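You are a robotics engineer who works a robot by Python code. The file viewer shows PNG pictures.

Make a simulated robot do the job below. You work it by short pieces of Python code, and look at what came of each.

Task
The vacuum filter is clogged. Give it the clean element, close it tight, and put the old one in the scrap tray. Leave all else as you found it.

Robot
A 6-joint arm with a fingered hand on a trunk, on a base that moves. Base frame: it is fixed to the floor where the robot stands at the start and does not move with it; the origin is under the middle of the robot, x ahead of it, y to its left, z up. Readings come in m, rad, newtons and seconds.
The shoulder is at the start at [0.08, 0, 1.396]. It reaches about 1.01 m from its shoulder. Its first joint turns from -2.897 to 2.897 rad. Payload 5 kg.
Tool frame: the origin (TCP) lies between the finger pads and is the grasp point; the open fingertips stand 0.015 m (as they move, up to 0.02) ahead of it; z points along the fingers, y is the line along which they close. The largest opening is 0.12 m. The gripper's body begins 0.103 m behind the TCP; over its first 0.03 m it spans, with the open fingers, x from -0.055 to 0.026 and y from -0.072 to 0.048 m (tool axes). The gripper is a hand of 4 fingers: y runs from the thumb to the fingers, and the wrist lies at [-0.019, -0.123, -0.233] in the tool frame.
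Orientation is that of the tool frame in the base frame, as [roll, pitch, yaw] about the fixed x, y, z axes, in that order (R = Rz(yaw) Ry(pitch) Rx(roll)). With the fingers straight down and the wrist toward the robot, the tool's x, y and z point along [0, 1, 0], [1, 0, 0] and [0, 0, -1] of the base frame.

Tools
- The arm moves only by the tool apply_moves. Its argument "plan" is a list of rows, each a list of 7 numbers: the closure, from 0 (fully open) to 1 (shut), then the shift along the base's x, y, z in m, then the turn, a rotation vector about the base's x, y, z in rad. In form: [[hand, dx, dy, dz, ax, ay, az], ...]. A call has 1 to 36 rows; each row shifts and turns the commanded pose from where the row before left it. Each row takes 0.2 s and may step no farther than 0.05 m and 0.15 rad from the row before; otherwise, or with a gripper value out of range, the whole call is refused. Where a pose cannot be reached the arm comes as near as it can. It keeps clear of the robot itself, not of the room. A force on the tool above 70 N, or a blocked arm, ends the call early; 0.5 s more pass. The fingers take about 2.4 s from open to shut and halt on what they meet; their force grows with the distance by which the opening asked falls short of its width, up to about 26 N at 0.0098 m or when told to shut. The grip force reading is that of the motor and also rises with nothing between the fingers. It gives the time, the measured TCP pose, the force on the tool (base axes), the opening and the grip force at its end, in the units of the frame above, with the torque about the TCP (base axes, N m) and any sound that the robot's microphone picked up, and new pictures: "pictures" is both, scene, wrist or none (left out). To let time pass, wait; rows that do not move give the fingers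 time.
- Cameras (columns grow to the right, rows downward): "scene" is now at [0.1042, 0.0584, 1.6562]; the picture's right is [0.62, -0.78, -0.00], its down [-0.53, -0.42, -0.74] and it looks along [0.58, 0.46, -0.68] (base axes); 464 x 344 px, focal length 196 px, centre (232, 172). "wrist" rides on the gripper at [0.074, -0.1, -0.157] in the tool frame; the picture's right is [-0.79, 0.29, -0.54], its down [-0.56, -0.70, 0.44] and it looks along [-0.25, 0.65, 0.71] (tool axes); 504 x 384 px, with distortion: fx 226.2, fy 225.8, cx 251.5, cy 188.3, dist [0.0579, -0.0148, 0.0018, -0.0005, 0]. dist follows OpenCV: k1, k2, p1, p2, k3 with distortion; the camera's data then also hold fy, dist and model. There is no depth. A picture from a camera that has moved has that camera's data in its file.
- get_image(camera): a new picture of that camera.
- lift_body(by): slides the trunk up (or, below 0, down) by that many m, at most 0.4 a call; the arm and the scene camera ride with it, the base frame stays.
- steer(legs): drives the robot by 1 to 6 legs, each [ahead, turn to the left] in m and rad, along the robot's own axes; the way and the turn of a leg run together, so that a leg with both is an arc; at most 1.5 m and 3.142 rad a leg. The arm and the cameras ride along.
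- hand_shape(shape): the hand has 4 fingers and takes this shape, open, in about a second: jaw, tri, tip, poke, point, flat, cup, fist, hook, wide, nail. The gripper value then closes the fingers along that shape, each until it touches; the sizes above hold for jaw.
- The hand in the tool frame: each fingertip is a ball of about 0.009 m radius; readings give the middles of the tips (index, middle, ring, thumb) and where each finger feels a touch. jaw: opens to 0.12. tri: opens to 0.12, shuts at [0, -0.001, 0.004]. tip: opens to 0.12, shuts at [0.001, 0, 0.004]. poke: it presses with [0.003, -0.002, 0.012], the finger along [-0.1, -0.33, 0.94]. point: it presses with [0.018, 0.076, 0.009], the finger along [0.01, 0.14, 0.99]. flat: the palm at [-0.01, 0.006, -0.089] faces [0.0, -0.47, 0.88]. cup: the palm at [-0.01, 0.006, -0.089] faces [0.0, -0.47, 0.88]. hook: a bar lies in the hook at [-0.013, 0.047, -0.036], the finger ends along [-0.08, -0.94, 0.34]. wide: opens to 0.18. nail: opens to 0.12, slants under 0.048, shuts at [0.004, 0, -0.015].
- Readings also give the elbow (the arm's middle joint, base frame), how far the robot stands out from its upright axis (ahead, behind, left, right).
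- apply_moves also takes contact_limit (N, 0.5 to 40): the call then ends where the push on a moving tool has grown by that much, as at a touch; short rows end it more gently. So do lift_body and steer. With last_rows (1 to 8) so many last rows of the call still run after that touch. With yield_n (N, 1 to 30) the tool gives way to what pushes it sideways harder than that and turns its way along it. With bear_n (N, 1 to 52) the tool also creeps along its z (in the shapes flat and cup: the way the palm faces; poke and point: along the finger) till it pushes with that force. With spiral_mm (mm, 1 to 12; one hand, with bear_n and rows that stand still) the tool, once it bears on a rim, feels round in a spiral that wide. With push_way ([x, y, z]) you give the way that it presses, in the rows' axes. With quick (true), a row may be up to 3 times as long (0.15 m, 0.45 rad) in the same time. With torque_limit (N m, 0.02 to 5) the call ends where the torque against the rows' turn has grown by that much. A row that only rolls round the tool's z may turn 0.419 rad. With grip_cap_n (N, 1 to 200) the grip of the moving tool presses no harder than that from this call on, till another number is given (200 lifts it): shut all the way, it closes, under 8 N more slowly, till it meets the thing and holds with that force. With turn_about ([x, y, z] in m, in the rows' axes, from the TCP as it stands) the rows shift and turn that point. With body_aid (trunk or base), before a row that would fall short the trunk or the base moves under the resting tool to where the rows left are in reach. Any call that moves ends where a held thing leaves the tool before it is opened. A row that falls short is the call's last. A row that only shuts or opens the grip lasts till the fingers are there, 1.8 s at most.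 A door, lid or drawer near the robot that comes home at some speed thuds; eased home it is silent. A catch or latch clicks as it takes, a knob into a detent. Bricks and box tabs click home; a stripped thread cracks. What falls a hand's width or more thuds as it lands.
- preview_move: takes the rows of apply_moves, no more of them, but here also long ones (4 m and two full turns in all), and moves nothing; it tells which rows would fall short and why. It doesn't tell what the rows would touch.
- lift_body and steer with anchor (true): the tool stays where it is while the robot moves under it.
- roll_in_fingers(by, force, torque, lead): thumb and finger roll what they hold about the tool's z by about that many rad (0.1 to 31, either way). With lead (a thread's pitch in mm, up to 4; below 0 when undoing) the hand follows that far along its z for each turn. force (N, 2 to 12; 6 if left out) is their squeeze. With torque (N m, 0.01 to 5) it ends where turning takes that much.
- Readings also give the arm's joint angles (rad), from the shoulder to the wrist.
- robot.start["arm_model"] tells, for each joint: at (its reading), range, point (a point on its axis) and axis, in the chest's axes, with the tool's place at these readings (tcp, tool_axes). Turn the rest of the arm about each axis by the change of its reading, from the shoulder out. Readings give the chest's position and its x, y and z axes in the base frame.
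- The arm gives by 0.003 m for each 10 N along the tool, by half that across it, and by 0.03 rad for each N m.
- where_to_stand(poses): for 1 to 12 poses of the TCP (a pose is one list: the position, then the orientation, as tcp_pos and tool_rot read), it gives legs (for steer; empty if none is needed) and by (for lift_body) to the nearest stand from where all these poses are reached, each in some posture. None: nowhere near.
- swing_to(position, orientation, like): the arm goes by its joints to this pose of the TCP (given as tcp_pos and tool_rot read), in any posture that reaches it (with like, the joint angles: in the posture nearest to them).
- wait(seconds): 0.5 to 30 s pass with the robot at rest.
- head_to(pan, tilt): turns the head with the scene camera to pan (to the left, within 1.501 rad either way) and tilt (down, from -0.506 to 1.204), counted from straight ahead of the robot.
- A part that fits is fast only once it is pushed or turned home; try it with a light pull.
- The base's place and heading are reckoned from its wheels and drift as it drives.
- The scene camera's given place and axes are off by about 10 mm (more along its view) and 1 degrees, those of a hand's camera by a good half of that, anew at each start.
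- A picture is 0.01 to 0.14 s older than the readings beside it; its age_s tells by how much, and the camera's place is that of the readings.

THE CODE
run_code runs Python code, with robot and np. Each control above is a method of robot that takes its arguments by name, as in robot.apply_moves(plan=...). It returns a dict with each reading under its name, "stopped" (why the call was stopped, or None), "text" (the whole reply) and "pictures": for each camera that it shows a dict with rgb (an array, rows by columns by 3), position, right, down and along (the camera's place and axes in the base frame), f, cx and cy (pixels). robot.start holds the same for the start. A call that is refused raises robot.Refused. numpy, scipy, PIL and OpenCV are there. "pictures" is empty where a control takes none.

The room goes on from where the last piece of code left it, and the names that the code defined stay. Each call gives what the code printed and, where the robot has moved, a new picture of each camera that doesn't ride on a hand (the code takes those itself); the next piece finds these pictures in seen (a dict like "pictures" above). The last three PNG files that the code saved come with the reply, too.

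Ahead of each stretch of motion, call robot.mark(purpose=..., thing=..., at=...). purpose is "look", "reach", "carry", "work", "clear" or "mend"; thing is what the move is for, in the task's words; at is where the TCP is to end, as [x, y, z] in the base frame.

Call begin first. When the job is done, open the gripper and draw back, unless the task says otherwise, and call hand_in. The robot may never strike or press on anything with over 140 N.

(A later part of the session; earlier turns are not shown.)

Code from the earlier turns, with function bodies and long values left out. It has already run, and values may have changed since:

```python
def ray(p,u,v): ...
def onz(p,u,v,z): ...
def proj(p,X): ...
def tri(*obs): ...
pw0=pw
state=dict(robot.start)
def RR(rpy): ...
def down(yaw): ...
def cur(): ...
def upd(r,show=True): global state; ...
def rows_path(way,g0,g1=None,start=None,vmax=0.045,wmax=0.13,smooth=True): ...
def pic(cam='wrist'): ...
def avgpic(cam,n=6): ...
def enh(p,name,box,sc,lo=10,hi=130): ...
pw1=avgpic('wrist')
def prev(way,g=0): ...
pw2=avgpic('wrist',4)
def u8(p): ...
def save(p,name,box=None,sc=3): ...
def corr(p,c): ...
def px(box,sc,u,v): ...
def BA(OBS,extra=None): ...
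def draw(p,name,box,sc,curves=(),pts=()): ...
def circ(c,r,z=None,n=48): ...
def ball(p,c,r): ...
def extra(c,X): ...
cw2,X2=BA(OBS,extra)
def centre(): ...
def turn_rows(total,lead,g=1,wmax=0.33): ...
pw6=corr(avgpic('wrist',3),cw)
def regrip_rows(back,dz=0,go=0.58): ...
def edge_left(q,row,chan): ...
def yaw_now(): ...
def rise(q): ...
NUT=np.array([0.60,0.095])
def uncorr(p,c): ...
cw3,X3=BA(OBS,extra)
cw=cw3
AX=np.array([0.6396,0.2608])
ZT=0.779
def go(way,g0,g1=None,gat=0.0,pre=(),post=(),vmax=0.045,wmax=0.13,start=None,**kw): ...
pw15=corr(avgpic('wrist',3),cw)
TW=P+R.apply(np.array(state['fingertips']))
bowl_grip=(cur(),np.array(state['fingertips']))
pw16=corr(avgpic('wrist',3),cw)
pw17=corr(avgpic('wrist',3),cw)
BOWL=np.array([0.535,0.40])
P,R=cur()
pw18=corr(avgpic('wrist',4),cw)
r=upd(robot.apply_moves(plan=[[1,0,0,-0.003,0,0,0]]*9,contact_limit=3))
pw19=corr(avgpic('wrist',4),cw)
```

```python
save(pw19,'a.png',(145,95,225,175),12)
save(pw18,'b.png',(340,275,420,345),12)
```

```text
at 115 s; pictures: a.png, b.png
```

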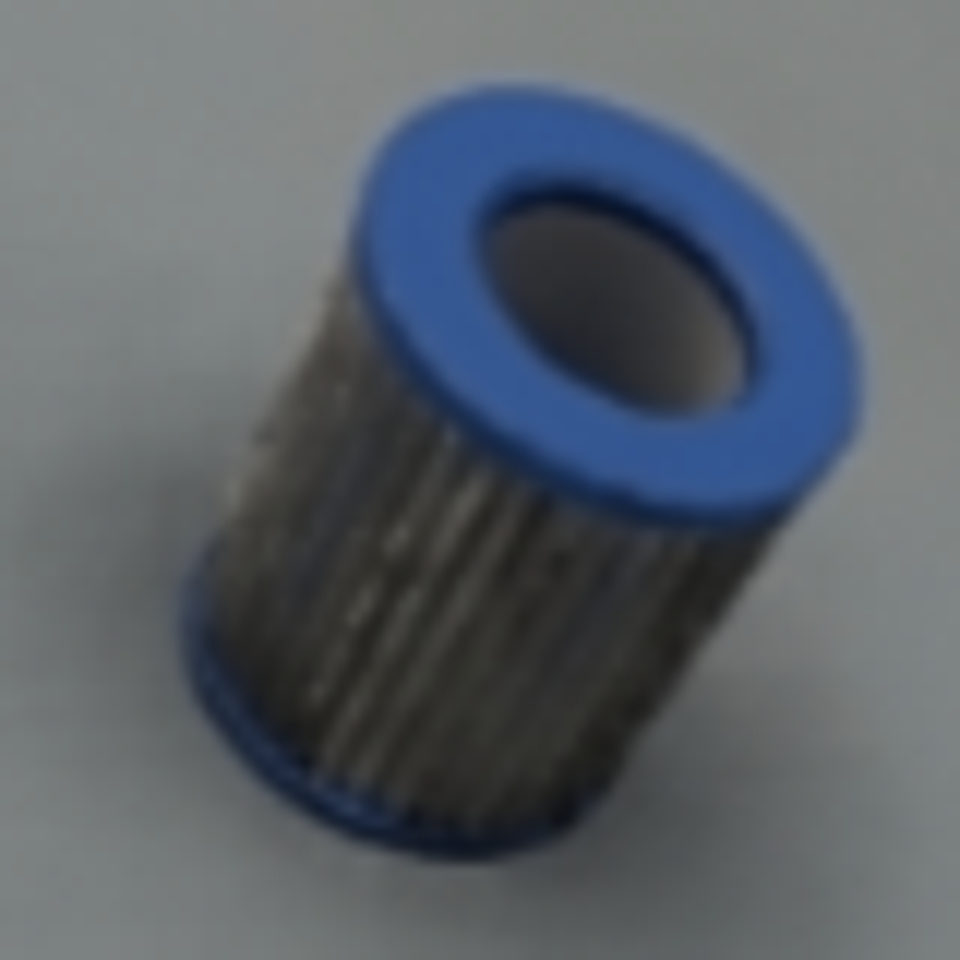

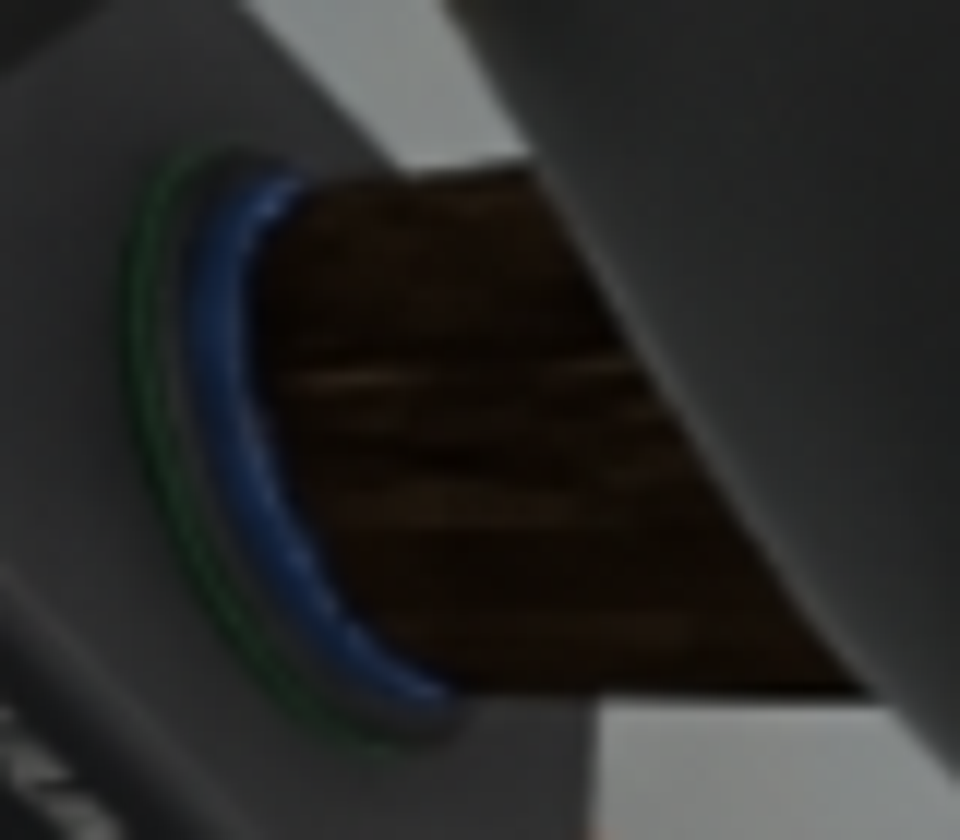

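```python
q0=corr(pw0,cw)
for z in (0.805,0.815):
    c=np.array([onz(q0,u/2-.5,v/2-.5,z) for u,v in [(228,165),(391,246),(368,335),(168,245)]]); print(c.round(3).tolist(),c.mean(0))
print(tri((q0,228/2-.5,165/2-.5),(corr(pw2,cw),590/2.5,402/2.5)))
bowl_set=(cur(),np.array(state['fingertips']),centre())
print(bowl_set[2])
robot.mark(purpose='clear',thing='filter bowl',at=[*BOWL,0.9])
upd(robot.apply_moves(plan=[[0.3,0,0,0,0,0,0]]),False)
P,R=cur()
robot.mark(purpose='reach',thing='old filter element',at=[*AX,0.875])
r=go([([P[0],P[1],0.91],down(0.55)),([0.58,0.34,0.955],down(0.45)),([*AX,0.955],down(0.4)),([*AX,0.915],down(0.4))],0.3,0.4,0.5)
pw20=corr(avgpic('wrist',3),cw)
P,R=cur(); TW=P+R.apply(np.array(state['fingertips']))
draw(pw20,'a.png',(150,170,300,320),7,[circ(AX,0.021,0.884),circ(AX,0.021,0.831),circ(AX,0.003,0.909,12)]+[ball(pw20,t,0.009) for t in TW[[0,1,3]]])
```

```text
[[0.825, 0.088, 0.805], [0.873, -0.071, 0.805], [0.748, -0.111, 0.805], [0.71, 0.058, 0.805]] [ 0.78890876 -0.00898487  0.805     ]
[[0.816, 0.083, 0.815], [0.862, -0.073, 0.815], [0.74, -0.111, 0.815], [0.703, 0.053, 0.815]] [ 0.78030419 -0.01207284  0.815     ]
(array([0.81374705, 0.08980985, 0.80035815]), [0.0119, 0.0119])
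(array([0.53557971, 0.40141916]), np.float64(0.026246505234018558), array([0.82496212, 0.82577335, 0.82677961]))
{'stopped': None, 'clock': 118.4, 'tcp_pos': [0.6373, 0.2596, 0.9148], 'tool_rot': [3.141, 0.004, 1.974], 'force': [0.1, 0.9, -0.8], 'ft_torque': [0.03, 0.0, -0.03], 'finger_gap': 0.0729, 'grasp_force': 0.0, 'joint angles': [-0.407, 0.34, 0.0, 1.71, -0.007, -1.401, 0.0]}
{"joints allow a turn about the tool's z of": [1.745, -2.094]}
at 118 s; pictures: scene, a.png
```

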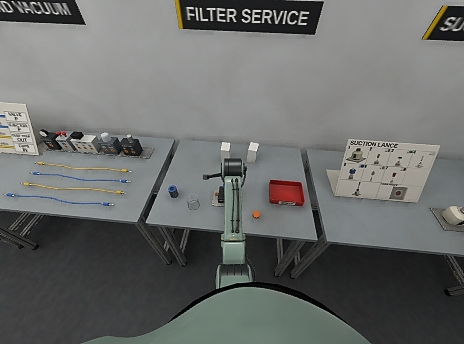

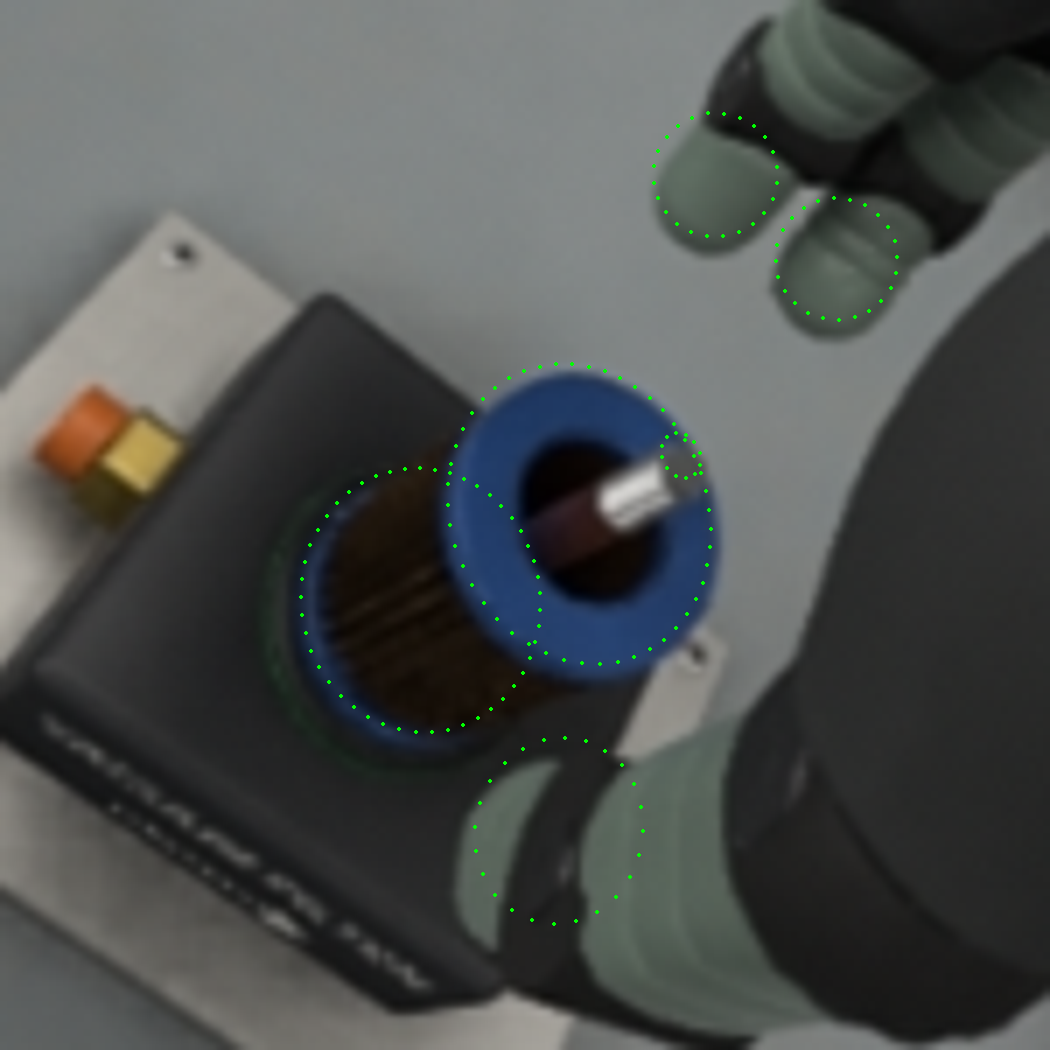

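```python
r=go([([*AX,0.875],down(0.4))],0.45,post=[[1,0,0,0,0,0,0],[1,0,0,0,0,0,0]],vmax=0.02,grip_cap_n=16); print(r['fingertips'],centre())
old_grip=(cur(),np.array(state['fingertips']))
pw21=corr(avgpic('wrist',3),cw)
robot.mark(purpose='carry',thing='old filter element',at=[*AX,0.975])
r=upd(robot.apply_moves(plan=[[1,0,0,0.004,0,0,0]]*4,contact_limit=15)); print(r['fingertips'])
pw22=corr(avgpic('wrist',3),cw)
enh(pw21,'a.png',(160,160,310,310),7,10,170);enh(pw22,'b.png',(160,160,310,310),7,10,170)
```

```text
{'stopped': None, 'clock': 121.8, 'tcp_pos': [0.6419, 0.2607, 0.8751], 'tool_rot': [3.141, -0.002, 1.966], 'force': [-0.3, -0.3, 0.0], 'ft_torque': [0.0, 0.0, -0.01], 'finger_gap': 0.0336, 'grasp_force': 12.0, 'joint angles': [-0.407, 0.319, 0.0, 1.62, -0.005, -1.292, 0.012]}
{'mean force': [-0.26, -0.15, 0.38], 'touch': [[0.0089, 0.0175, 0.0039], [-0.0089, 0.0168, 0.0049], None, [0.001, -0.0207, 0.0029]], "joints allow a turn about the tool's z of": [2.269, -1.92]}
[[0.0112, 0.0242, 0.005], [-0.0116, 0.0227, 0.004], [-0.0323, -0.0087, -0.0733], [-0.0001, -0.0281, 0.0028]] (array([0.64038013, 0.26160646]), np.float64(0.01808707033375557), array([0.87013675, 0.87109026, 0.87228315]))
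{'stopped': None, 'clock': 122.9, 'tcp_pos': [0.6418, 0.2611, 0.892], 'tool_rot': [3.14, -0.002, 1.966], 'force': [-0.4, -0.7, 0.3], 'ft_torque': [0.01, -0.01, 0.0], 'finger_gap': 0.0319, 'grasp_force': 14.5, 'joint angles': [-0.405, 0.33, 0.0, 1.655, -0.005, -1.335, 0.012]}
{'touch': [[0.0097, 0.0183, 0.0048], [-0.0088, 0.0172, 0.0042], None, [0.0009, -0.0207, 0.0034]], "joints allow a turn about the tool's z of": [2.269, -2.094]}
[[0.0112, 0.0242, 0.005], [-0.0111, 0.0229, 0.0043], [-0.0335, -0.0051, -0.078], [-0.0001, -0.0281, 0.0028]]
at 123 s; pictures: scene, a.png, b.png
```

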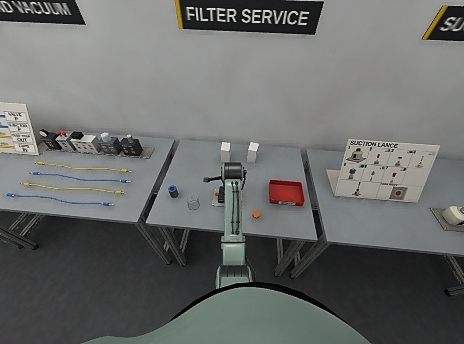

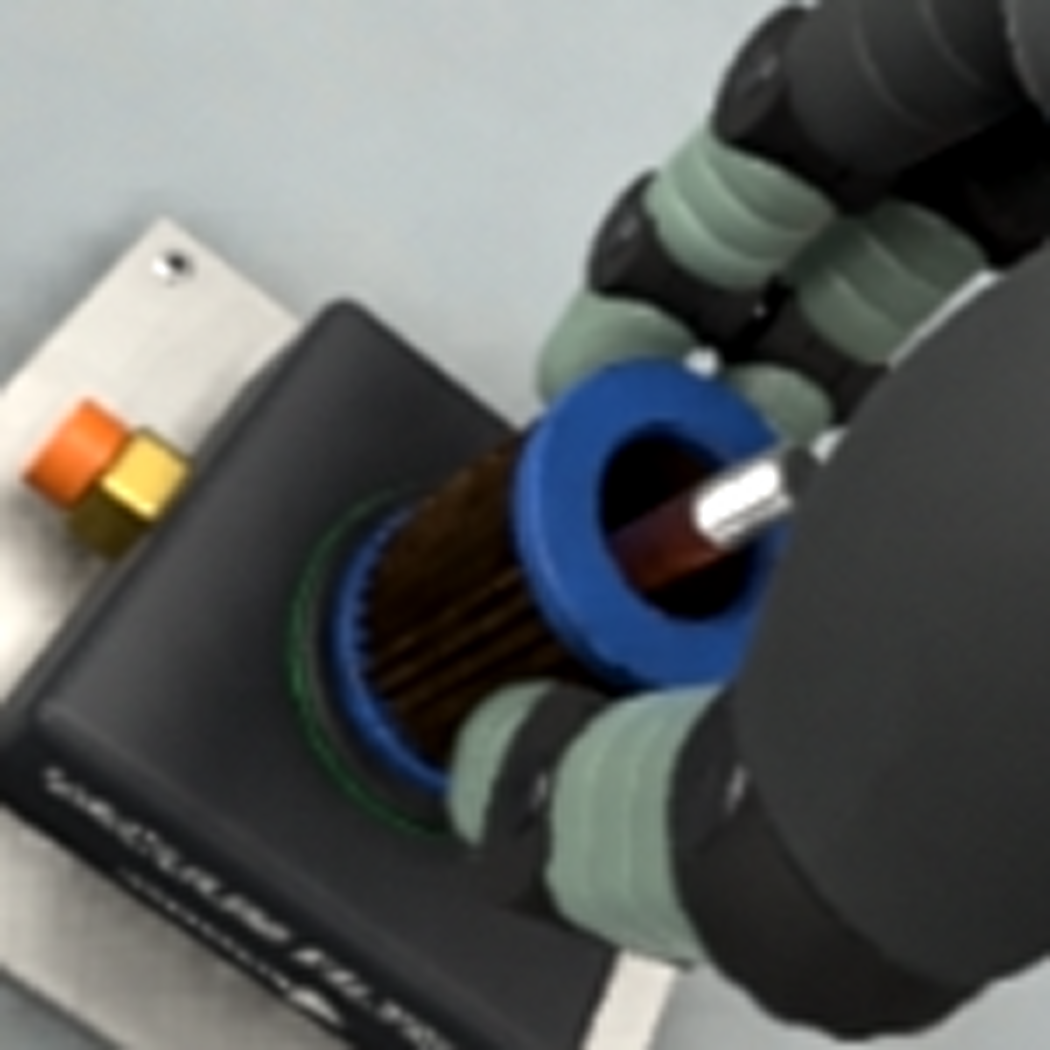

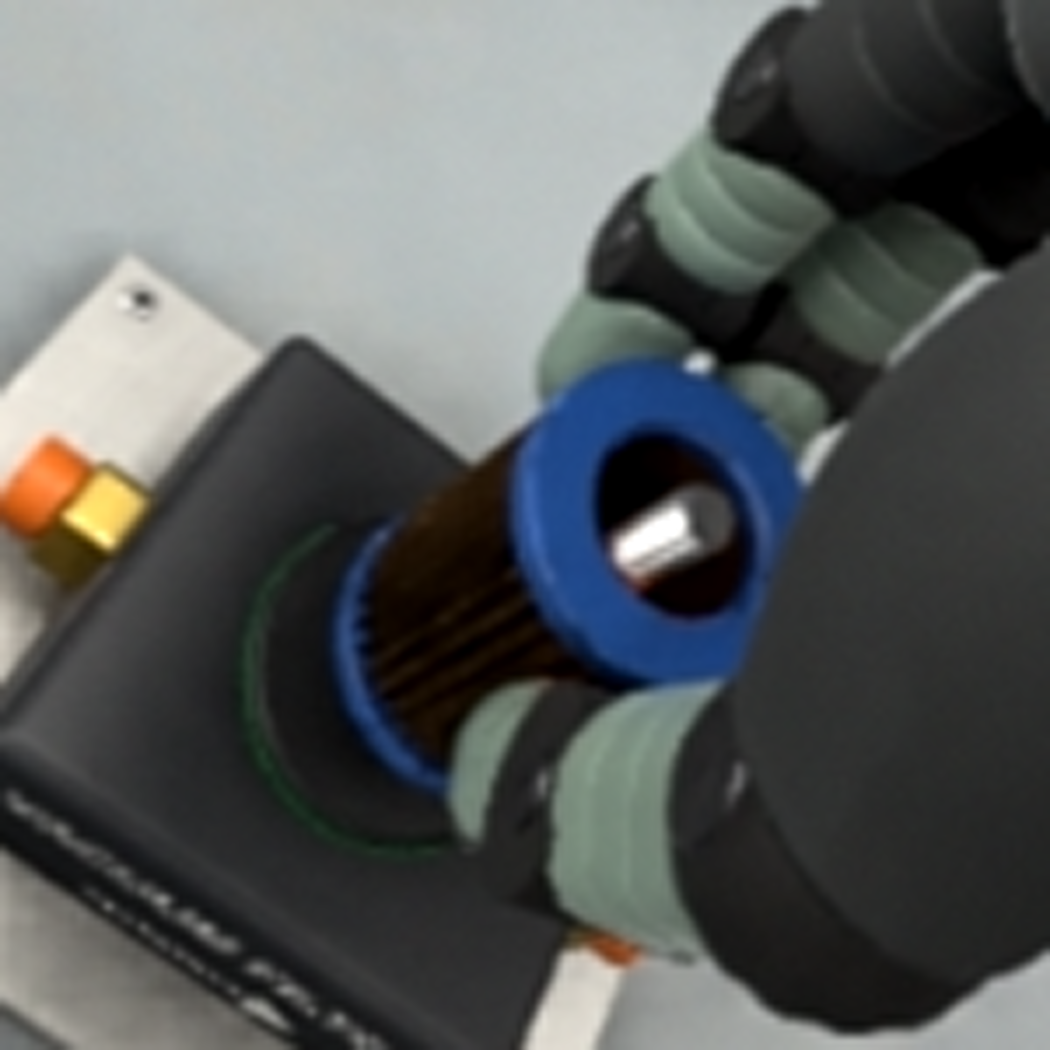

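```python
TRAY=np.array([0.782,-0.01]); P,R=cur()
way=[([P[0],P[1],0.99],down(0.4)),([0.76,0.03,0.975],down(0.25)),([*TRAY,0.92],down(0.2)),([*TRAY,0.845],down(0.2))]
print(prev(way+[([*TRAY,0.82],down(0.2))],1))
robot.mark(purpose='carry',thing='old filter element',at=[*TRAY,0.826])
r=go(way,1,vmax=0.04)
pw23=corr(avgpic('wrist',3),cw); save(pw23,'a.png',None,2.5)
```

```text
every row is in reach
fingertips at the last pose, as now bent (base frame): [[0.804, 0.007, 0.814], [0.807, -0.015, 0.815], [0.784, -0.043, 0.897], [0.754, -0.015, 0.816]]
{'stopped': None, 'clock': 126.4, 'tcp_pos': [0.7811, -0.0101, 0.8437], 'tool_rot': [-3.14, 0.001, 1.774], 'force': [0.5, -0.2, -0.5], 'ft_torque': [0.02, -0.03, -0.05], 'finger_gap': 0.0318, 'grasp_force': 16.5, 'joint angles': [0.091, 0.55, 0.0, 1.155, 0.195, -1.091, -0.33]}
{'touch': [[0.009, 0.0188, 0.005], [-0.0097, 0.0167, 0.0041], None, [0.0016, -0.0205, 0.0044]], "joints allow a turn about the tool's z of": [1.571, -0.873]}
at 126 s; pictures: scene, a.png
```

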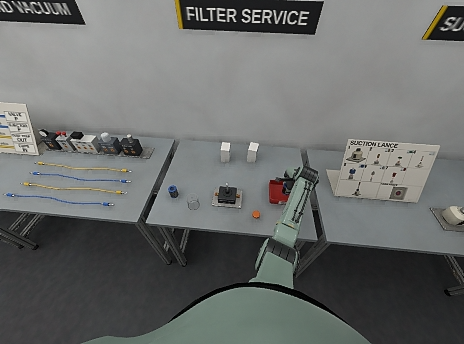

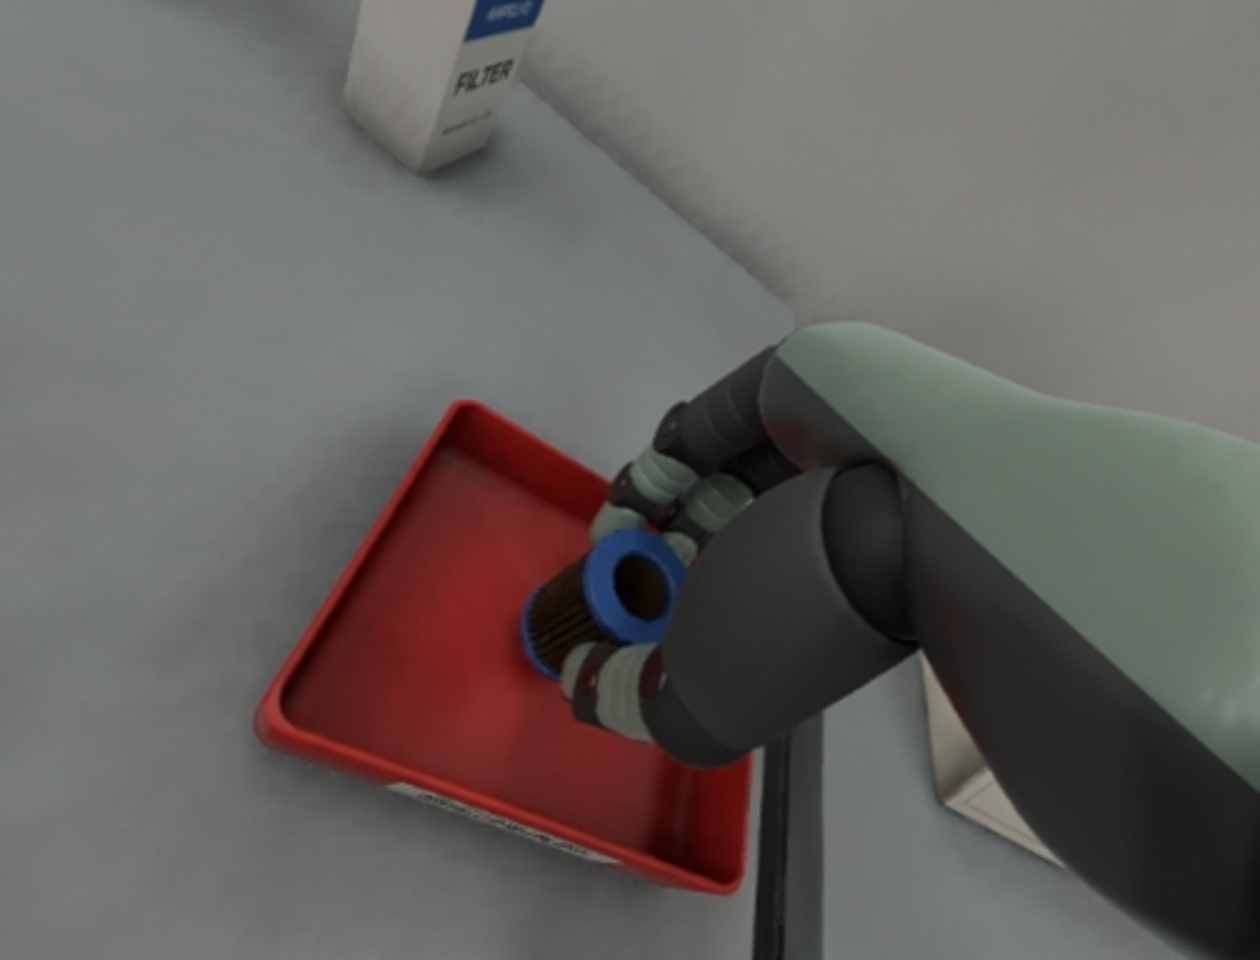

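```python
r=upd(robot.apply_moves(plan=[[1,0,0,-0.003,0,0,0]]*9,contact_limit=3))
EL,res=tri((corr(pw1,cw),133/2.5-.5,358/2.5-.5),(corr(uncorr(pw6,cw2),cw),698/2.5-.5,342/2.5-.5),(pw19,*px((145,95),12,615,300)))
print(EL,res)
assert r['stopped'] and 0.815<r['tcp_pos'][2]<0.835
robot.mark(purpose='clear',thing='old filter element',at=[*TRAY,0.9])
upd(robot.apply_moves(plan=[[0.42,0,0,0,0,0,0]]),False)
P,R=cur()
robot.mark(purpose='reach',thing='clean filter element',at=[EL[0],EL[1],0.823])
r=go([([P[0],P[1],0.90],down(0.2)),([0.71,0.15,0.965],down(0.3)),([0.60,0.42,0.965],down(0.5)),([EL[0],EL[1],0.92],down(0.55)),([EL[0],EL[1],0.865],down(0.55))],0.42,0.38,0.5)
pw24=corr(avgpic('wrist',3),cw)
P,R=cur(); TW=P+R.apply(np.array(state['fingertips']))
draw(pw24,'a.png',(150,170,300,320),7,[circ(EL,0.021),circ(EL,0.021,ZT),circ(EL,0.011)]+[ball(pw24,t,0.009) for t in TW[[0,1,3]]])
```

```text
{'stopped': "stopped in row 9: the force on the tool changed by as much as was asked; the commanded pose now lies on the row's line, as far along as the tool got", 'clock': 128.6, 'tcp_pos': [0.7815, -0.0093, 0.8254], 'tool_rot': [-3.14, 0.001, 1.774], 'force': [-0.6, 0.4, 1.5], 'ft_torque': [0.04, 0.0, -0.02], 'finger_gap': 0.0318, 'grasp_force': 15.7, 'joint angles': [0.091, 0.552, 0.0, 1.101, 0.202, -1.038, -0.342]}
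{'touch': [[0.0092, 0.0182, 0.0051], [-0.0101, 0.0167, 0.0037], None, [0.0008, -0.0201, 0.0045]], "joints allow a turn about the tool's z of": [1.571, -0.698], 'stopped in row 9': "the force on the tool changed by as much as was asked; the commanded pose now lies on the row's line, as far along as the tool got"}
[0.54999935 0.5264903  0.83234481] [0.0016, 0.0012, 0.0005]
{'stopped': None, 'clock': 134.8, 'tcp_pos': [0.5505, 0.5267, 0.8653], 'tool_rot': [3.139, -0.005, 2.122], 'force': [0.0, -0.3, 0.4], 'ft_torque': [-0.02, 0.0, 0.01], 'finger_gap': 0.0738, 'grasp_force': 0.1, 'joint angles': [-0.871, 0.538, 0.0, 1.241, -0.206, -1.164, 0.344]}
{"joints allow a turn about the tool's z of": [1.047, -1.396]}
at 135 s; pictures: scene, a.png
```

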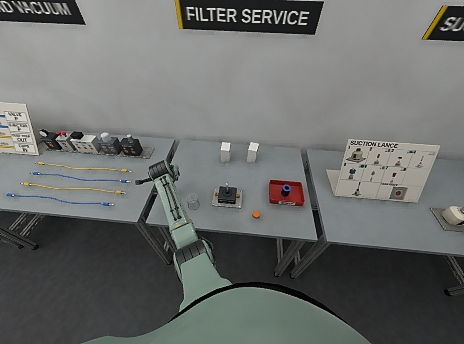

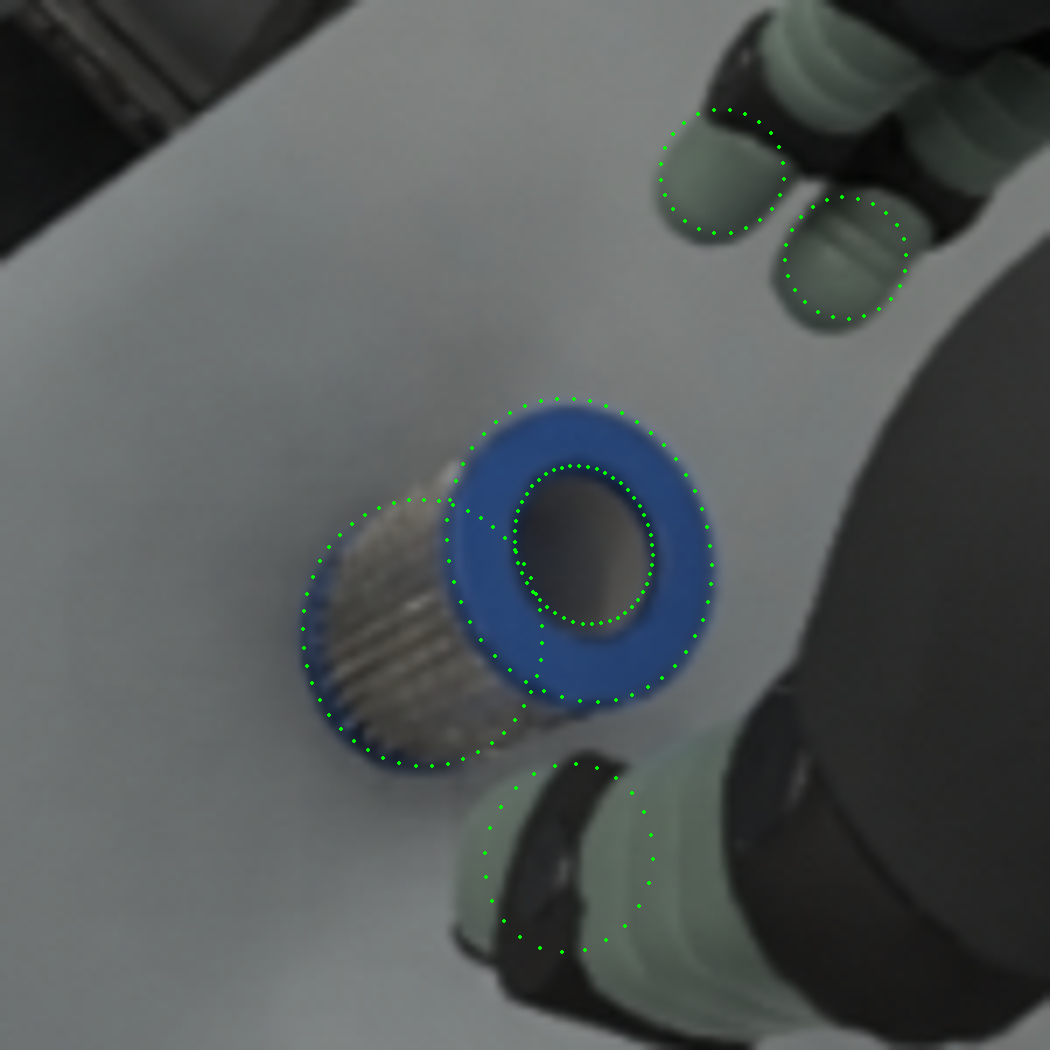

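```python
r=go([([EL[0]-0.0007,EL[1]-0.0003,0.8235],down(0.55))],0.45,post=[[1,0,0,0,0,0,0]]*3,vmax=0.02,grip_cap_n=16); print(r['fingertips'],centre())
new_grip=(cur(),np.array(state['fingertips']))
pw25=corr(avgpic('wrist',3),cw)
assert 0.028<r['finger_gap']<0.04
P,R=cur()
robot.mark(purpose='carry',thing='clean filter element',at=[*AX,0.875])
r=go([([P[0],P[1],0.93],down(0.55)),([0.59,0.41,0.985],down(0.48)),([*AX,0.985],down(0.4)),([*AX,0.962],down(0.4))],1,vmax=0.04)
pw26=corr(avgpic('wrist',3),cw)
enh(pw25,'a.png',(160,160,310,310),7,10,170)
P,R=cur()
draw(pw26,'b.png',(150,170,300,320),7,[circ(AX,0.021,P[2]+0.009),circ(AX,0.021,P[2]-0.0445),circ(AX,0.003,0.909,12),circ(AX,0.025,0.83)])
```

```text
{'stopped': None, 'clock': 139.1, 'tcp_pos': [0.5495, 0.5268, 0.8231], 'tool_rot': [-3.14, 0.004, 2.12], 'force': [0.1, 0.2, 0.6], 'ft_torque': [0.0, -0.01, -0.01], 'finger_gap': 0.0302, 'grasp_force': 16.3, 'joint angles': [-0.874, 0.534, 0.0, 1.129, -0.227, -1.054, 0.374]}
{'mean force': [-0.21, 0.0, -0.1], 'touch': [[0.0084, 0.0179, 0.0053], [-0.0076, 0.0171, 0.0047], None, [-0.001, -0.0196, 0.0041]], "joints allow a turn about the tool's z of": [1.047, -1.222]}
[[0.0121, 0.023, 0.0061], [-0.0116, 0.0245, 0.0049], [-0.0322, -0.0051, -0.0783], [0.0011, -0.0279, 0.0037]] (array([0.54955098, 0.52527824]), np.float64(0.01826170023371177), array([0.81691503, 0.81820743, 0.81944007]))
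{'stopped': None, 'clock': 142.2, 'tcp_pos': [0.6379, 0.2587, 0.9616], 'tool_rot': [3.136, -0.005, 1.971], 'force': [0.2, -0.4, 0.3], 'ft_torque': [-0.02, 0.04, 0.03], 'finger_gap': 0.0302, 'grasp_force': 16.1, 'joint angles': [-0.401, 0.387, 0.0, 1.784, 0.002, -1.522, 0.003]}
{'touch': [[0.0085, 0.0186, 0.0052], [-0.0078, 0.0184, 0.0045], None, [-0.0006, -0.0206, 0.0048]], "joints allow a turn about the tool's z of": [1.396, -1.92]}
at 142 s; pictures: scene, a.png, b.png
```

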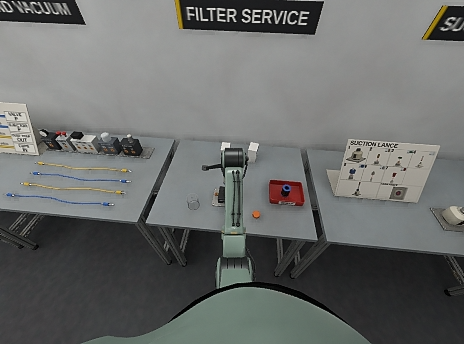

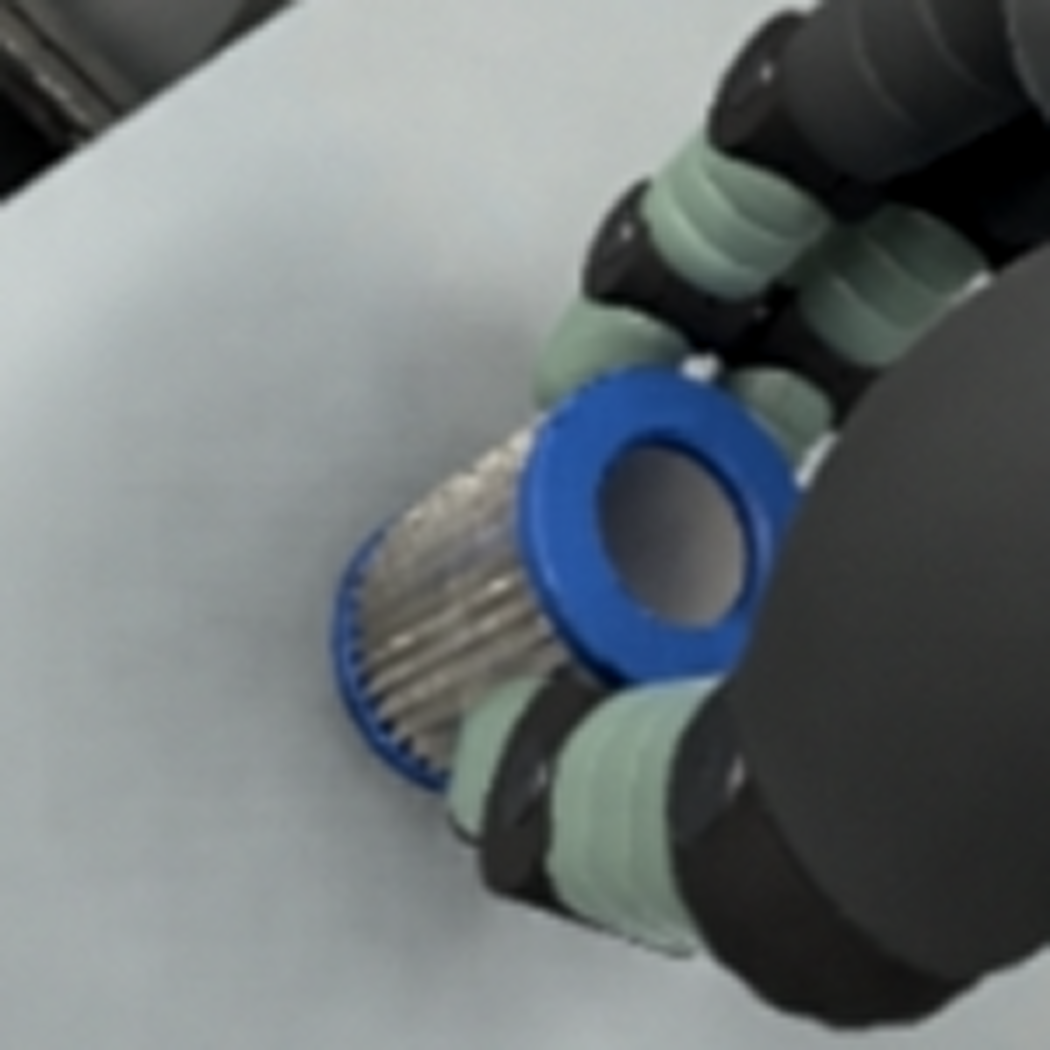

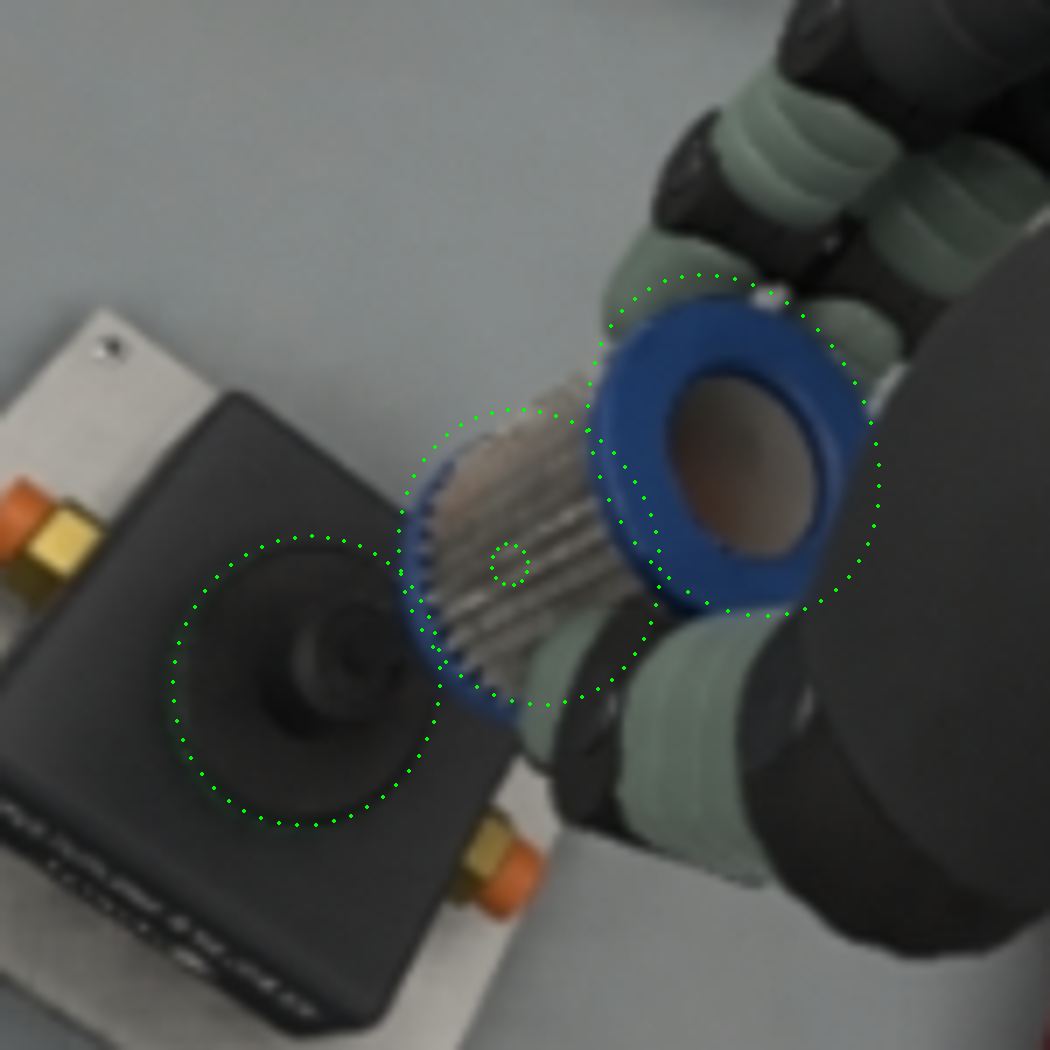

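```python
T=np.array([0.6418,0.2613])
r=go([([*T,0.945],down(0.4)),([*T,0.90],down(0.4))],1,vmax=0.02)
P,R=cur(); d=T-P[:2]
r=upd(robot.apply_moves(plan=[[1,d[0]/2,d[1]/2,-0.004,0,0,0]]*2+[[1,0,0,-0.003,0,0,0]]*9,contact_limit=6)); print(r['fingertips'])
pw27=corr(avgpic('wrist',3),cw)
enh(pw27,'a.png',(160,160,310,310),7,10,170)
```

```text
{'stopped': None, 'clock': 143.7, 'tcp_pos': [0.6448, 0.2635, 0.8998], 'tool_rot': [-3.136, 0.006, 1.971], 'force': [0.0, 0.7, -1.8], 'ft_torque': [-0.01, 0.0, -0.01], 'finger_gap': 0.0301, 'grasp_force': 16.2, 'joint angles': [-0.408, 0.349, 0.0, 1.656, -0.01, -1.363, 0.005]}
{'touch': [[0.0077, 0.0177, 0.0047], [-0.0068, 0.0185, 0.0052], None, [-0.0002, -0.0205, 0.0041]], "joints allow a turn about the tool's z of": [2.269, -2.094]}
{'stopped': "stopped in row 10: the force on the tool changed by as much as was asked; the commanded pose now lies on the row's line, as far along as the tool got", 'clock': 146.2, 'tcp_pos': [0.6408, 0.2603, 0.8757], 'tool_rot': [-3.138, 0.006, 1.97], 'force': [0.2, 0.8, 0.7], 'ft_torque': [0.01, -0.02, 0.01], 'finger_gap': 0.0304, 'grasp_force': 16.1, 'joint angles': [-0.408, 0.321, 0.0, 1.621, -0.01, -1.3, 0.005]}
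{'touch': [[0.0087, 0.0176, 0.0046], [-0.0068, 0.0184, 0.0048], None, [0.0018, -0.0209, 0.0045]], "joints allow a turn about the tool's z of": [2.269, -1.92], 'stopped in row 10': "the force on the tool changed by as much as was asked; the commanded pose now lies on the row's line, as far along as the tool got"}
[[0.0111, 0.0229, 0.0052], [-0.0113, 0.0227, 0.0047], [-0.0322, -0.0051, -0.0783], [0.0007, -0.0279, 0.0039]]
at 146 s; pictures: scene, a.png
```

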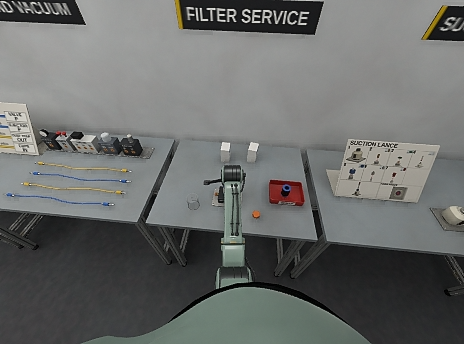

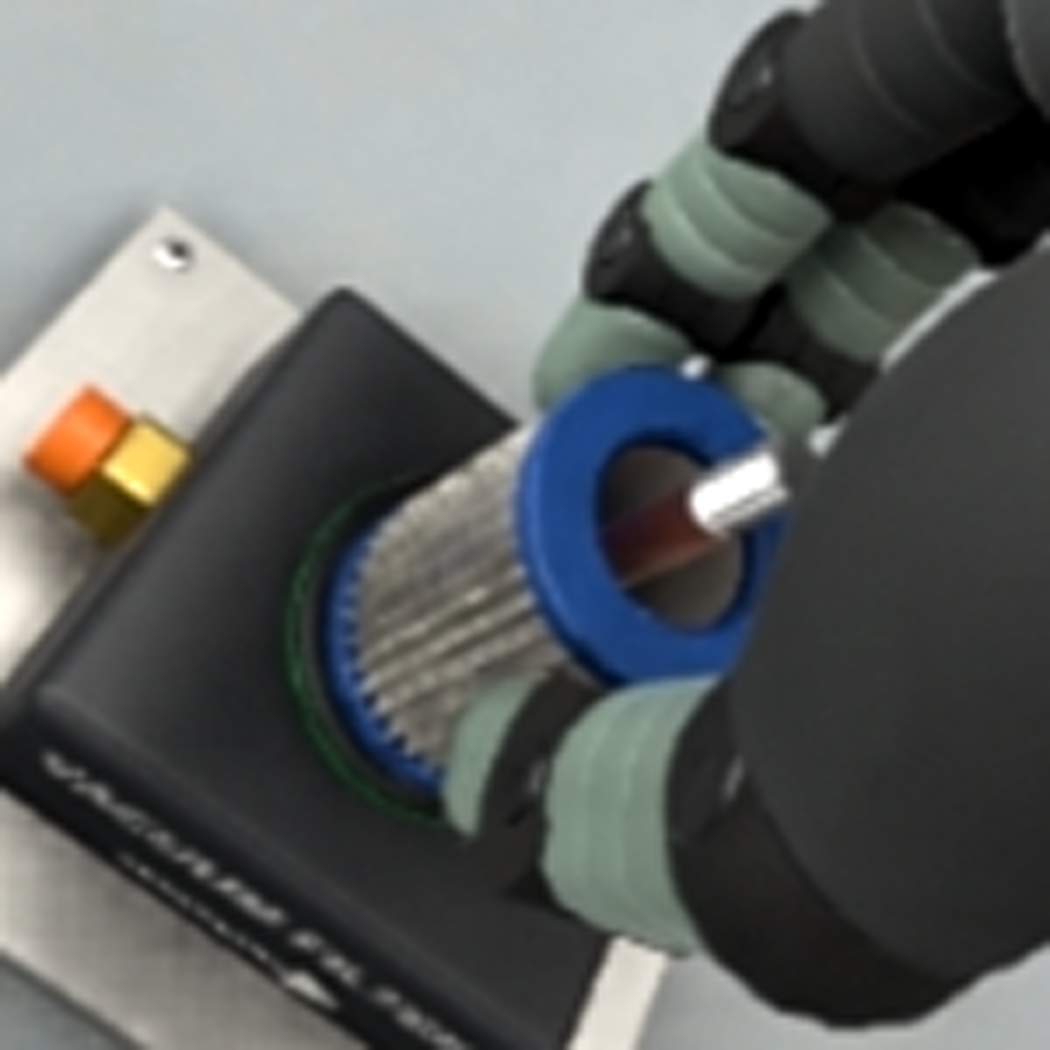

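```python
robot.mark(purpose='clear',thing='clean filter element',at=[*AX,0.95])
upd(robot.apply_moves(plan=[[0.42,0,0,0,0,0,0]]),False)
P,R=cur(); B=bowl_set[0][0]
robot.mark(purpose='reach',thing='filter bowl',at=list(B))
r=go([([P[0],P[1],0.955],down(0.4)),([0.57,0.355,0.95],down(0.5)),([B[0],B[1],0.91],down(0.55)),([B[0],B[1],0.872],down(0.55))],0.42,0.25,0.3)
pw28=corr(avgpic('wrist',3),cw)
P,R=cur(); TW=P+R.apply(np.array(state['fingertips'])); BC=bowl_set[2][0]
draw(pw28,'a.png',(150,170,300,320),7,[circ(BC,0.029,0.846),circ(BC,0.029,ZT),circ(BC,0.004,0.847,12)]+[ball(pw28,t,0.009) for t in TW[[0,1,3]]])
save(pw28,'b.png',None,2.5)
```

```text
{'stopped': None, 'clock': 150.2, 'tcp_pos': [0.5363, 0.4011, 0.8715], 'tool_rot': [-3.139, -0.004, 2.12], 'force': [0.2, 0.2, 0.4], 'ft_torque': [0.0, 0.03, 0.02], 'finger_gap': 0.092, 'grasp_force': 0.1, 'joint angles': [-0.723, 0.286, 0.0, 1.66, -0.103, -1.311, 0.168]}
{"joints allow a turn about the tool's z of": [2.094, -2.269]}
at 150 s; pictures: scene, a.png, b.png
```

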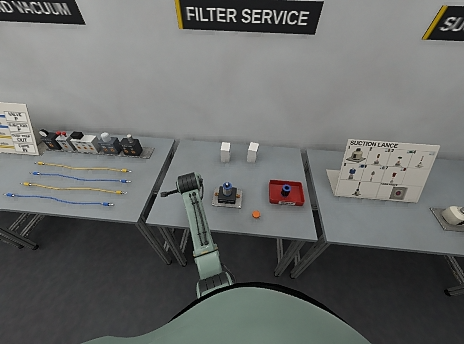

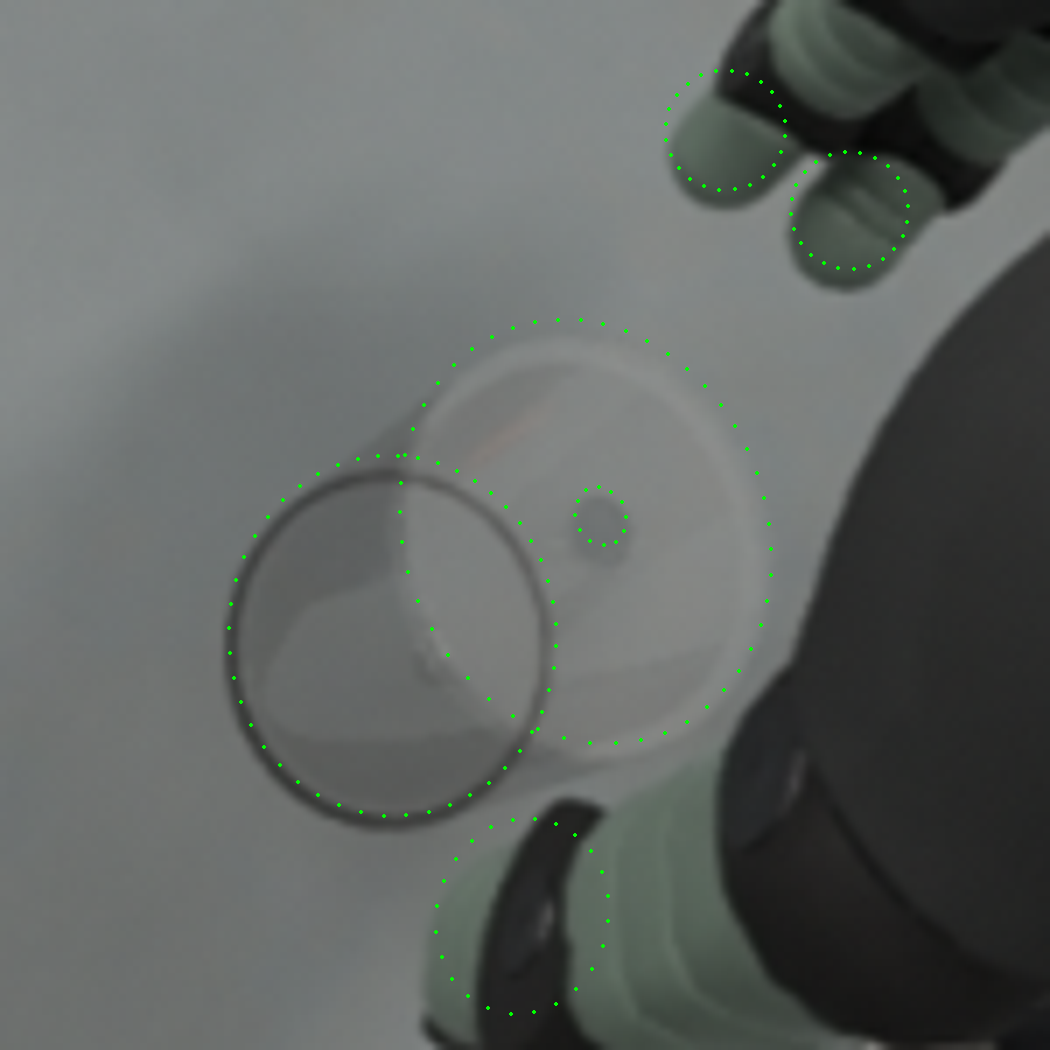

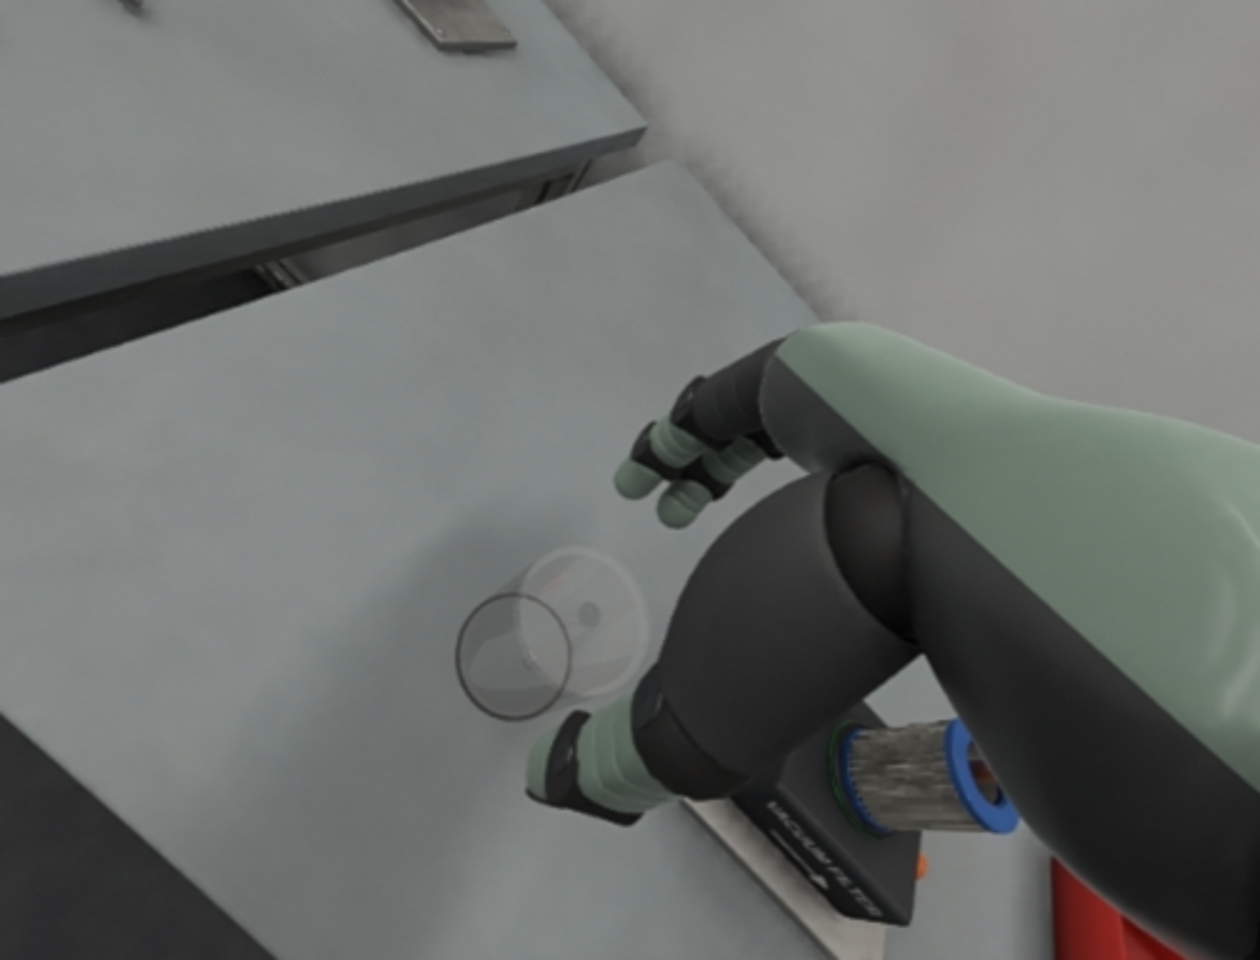

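```python
r=go([([B[0]-0.0005,B[1]-0.0008,0.8295],down(0.55))],0.28,post=[[1,0,0,0,0,0,0]]*2,vmax=0.02,grip_cap_n=200); print(r['fingertips'],centre())
assert 0.04<r['finger_gap']<0.055
pw29=corr(avgpic('wrist',3),cw); bowl_grip2=cur()
P,R=cur(); G=bowl_grip[0][0]
robot.mark(purpose='carry',thing='filter bowl',at=list(G))
r=go([([P[0],P[1],0.94],down(0.55)),([0.56,0.365,0.995],down(0.5)),([G[0],G[1],0.995],down(0.4)),([G[0],G[1],0.947],down(0.4))],1,vmax=0.035)
pw30=corr(avgpic('wrist',4),cw)
P,R=cur()
enh(pw29,'a.png',(160,160,310,310),7,40,190)
draw(pw30,'b.png',(150,170,300,320),7,[circ(AX,0.029,P[2]+0.016),circ(AX,0.029,P[2]-0.051),circ(AX,0.004,P[2]+0.017,12),circ(AX,0.003,0.909,12),circ(AX,0.021,0.885)])
enh(pw30,'c.png',(150,170,300,320),7,20,170)
```

```text
{'stopped': None, 'clock': 153.5, 'tcp_pos': [0.5354, 0.3992, 0.8289], 'tool_rot': [3.137, 0.004, 2.121], 'force': [-0.4, 0.2, -0.6], 'ft_torque': [0.02, -0.03, -0.01], 'finger_gap': 0.0481, 'grasp_force': 26.2, 'joint angles': [-0.728, 0.262, 0.0, 1.569, -0.119, -1.192, 0.183]}
{'mean force': [0.18, 0.21, 0.04], 'touch': [[0.0109, 0.0245, 0.0049], [-0.0098, 0.0232, 0.0039], None, [0.0009, -0.0327, 0.0035]], "joints allow a turn about the tool's z of": [1.92, -1.92]}
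[[0.0107, 0.0308, 0.005], [-0.0116, 0.0285, 0.004], [-0.0326, -0.0087, -0.0699], [-0.0006, -0.0392, 0.0034]] (array([0.53054897, 0.39974097]), np.float64(0.026515851666925043), array([0.82399874, 0.82507736, 0.82532243]))
{'stopped': None, 'clock': 156.3, 'tcp_pos': [0.6403, 0.2623, 0.9488], 'tool_rot': [-3.138, -0.004, 1.974], 'force': [0.4, 0.3, -0.3], 'ft_torque': [0.01, 0.0, -0.02], 'finger_gap': 0.0442, 'grasp_force': 26.3, 'joint angles': [-0.407, 0.382, 0.0, 1.752, 0.0, -1.494, 0.005]}
{'touch': [[0.0097, 0.0245, 0.005], [-0.0093, 0.0236, 0.0058], None, [-0.0002, -0.0318, 0.0034]], "joints allow a turn about the tool's z of": [1.571, -2.269]}
at 156 s; pictures: scene, a.png, b.png, c.png
```

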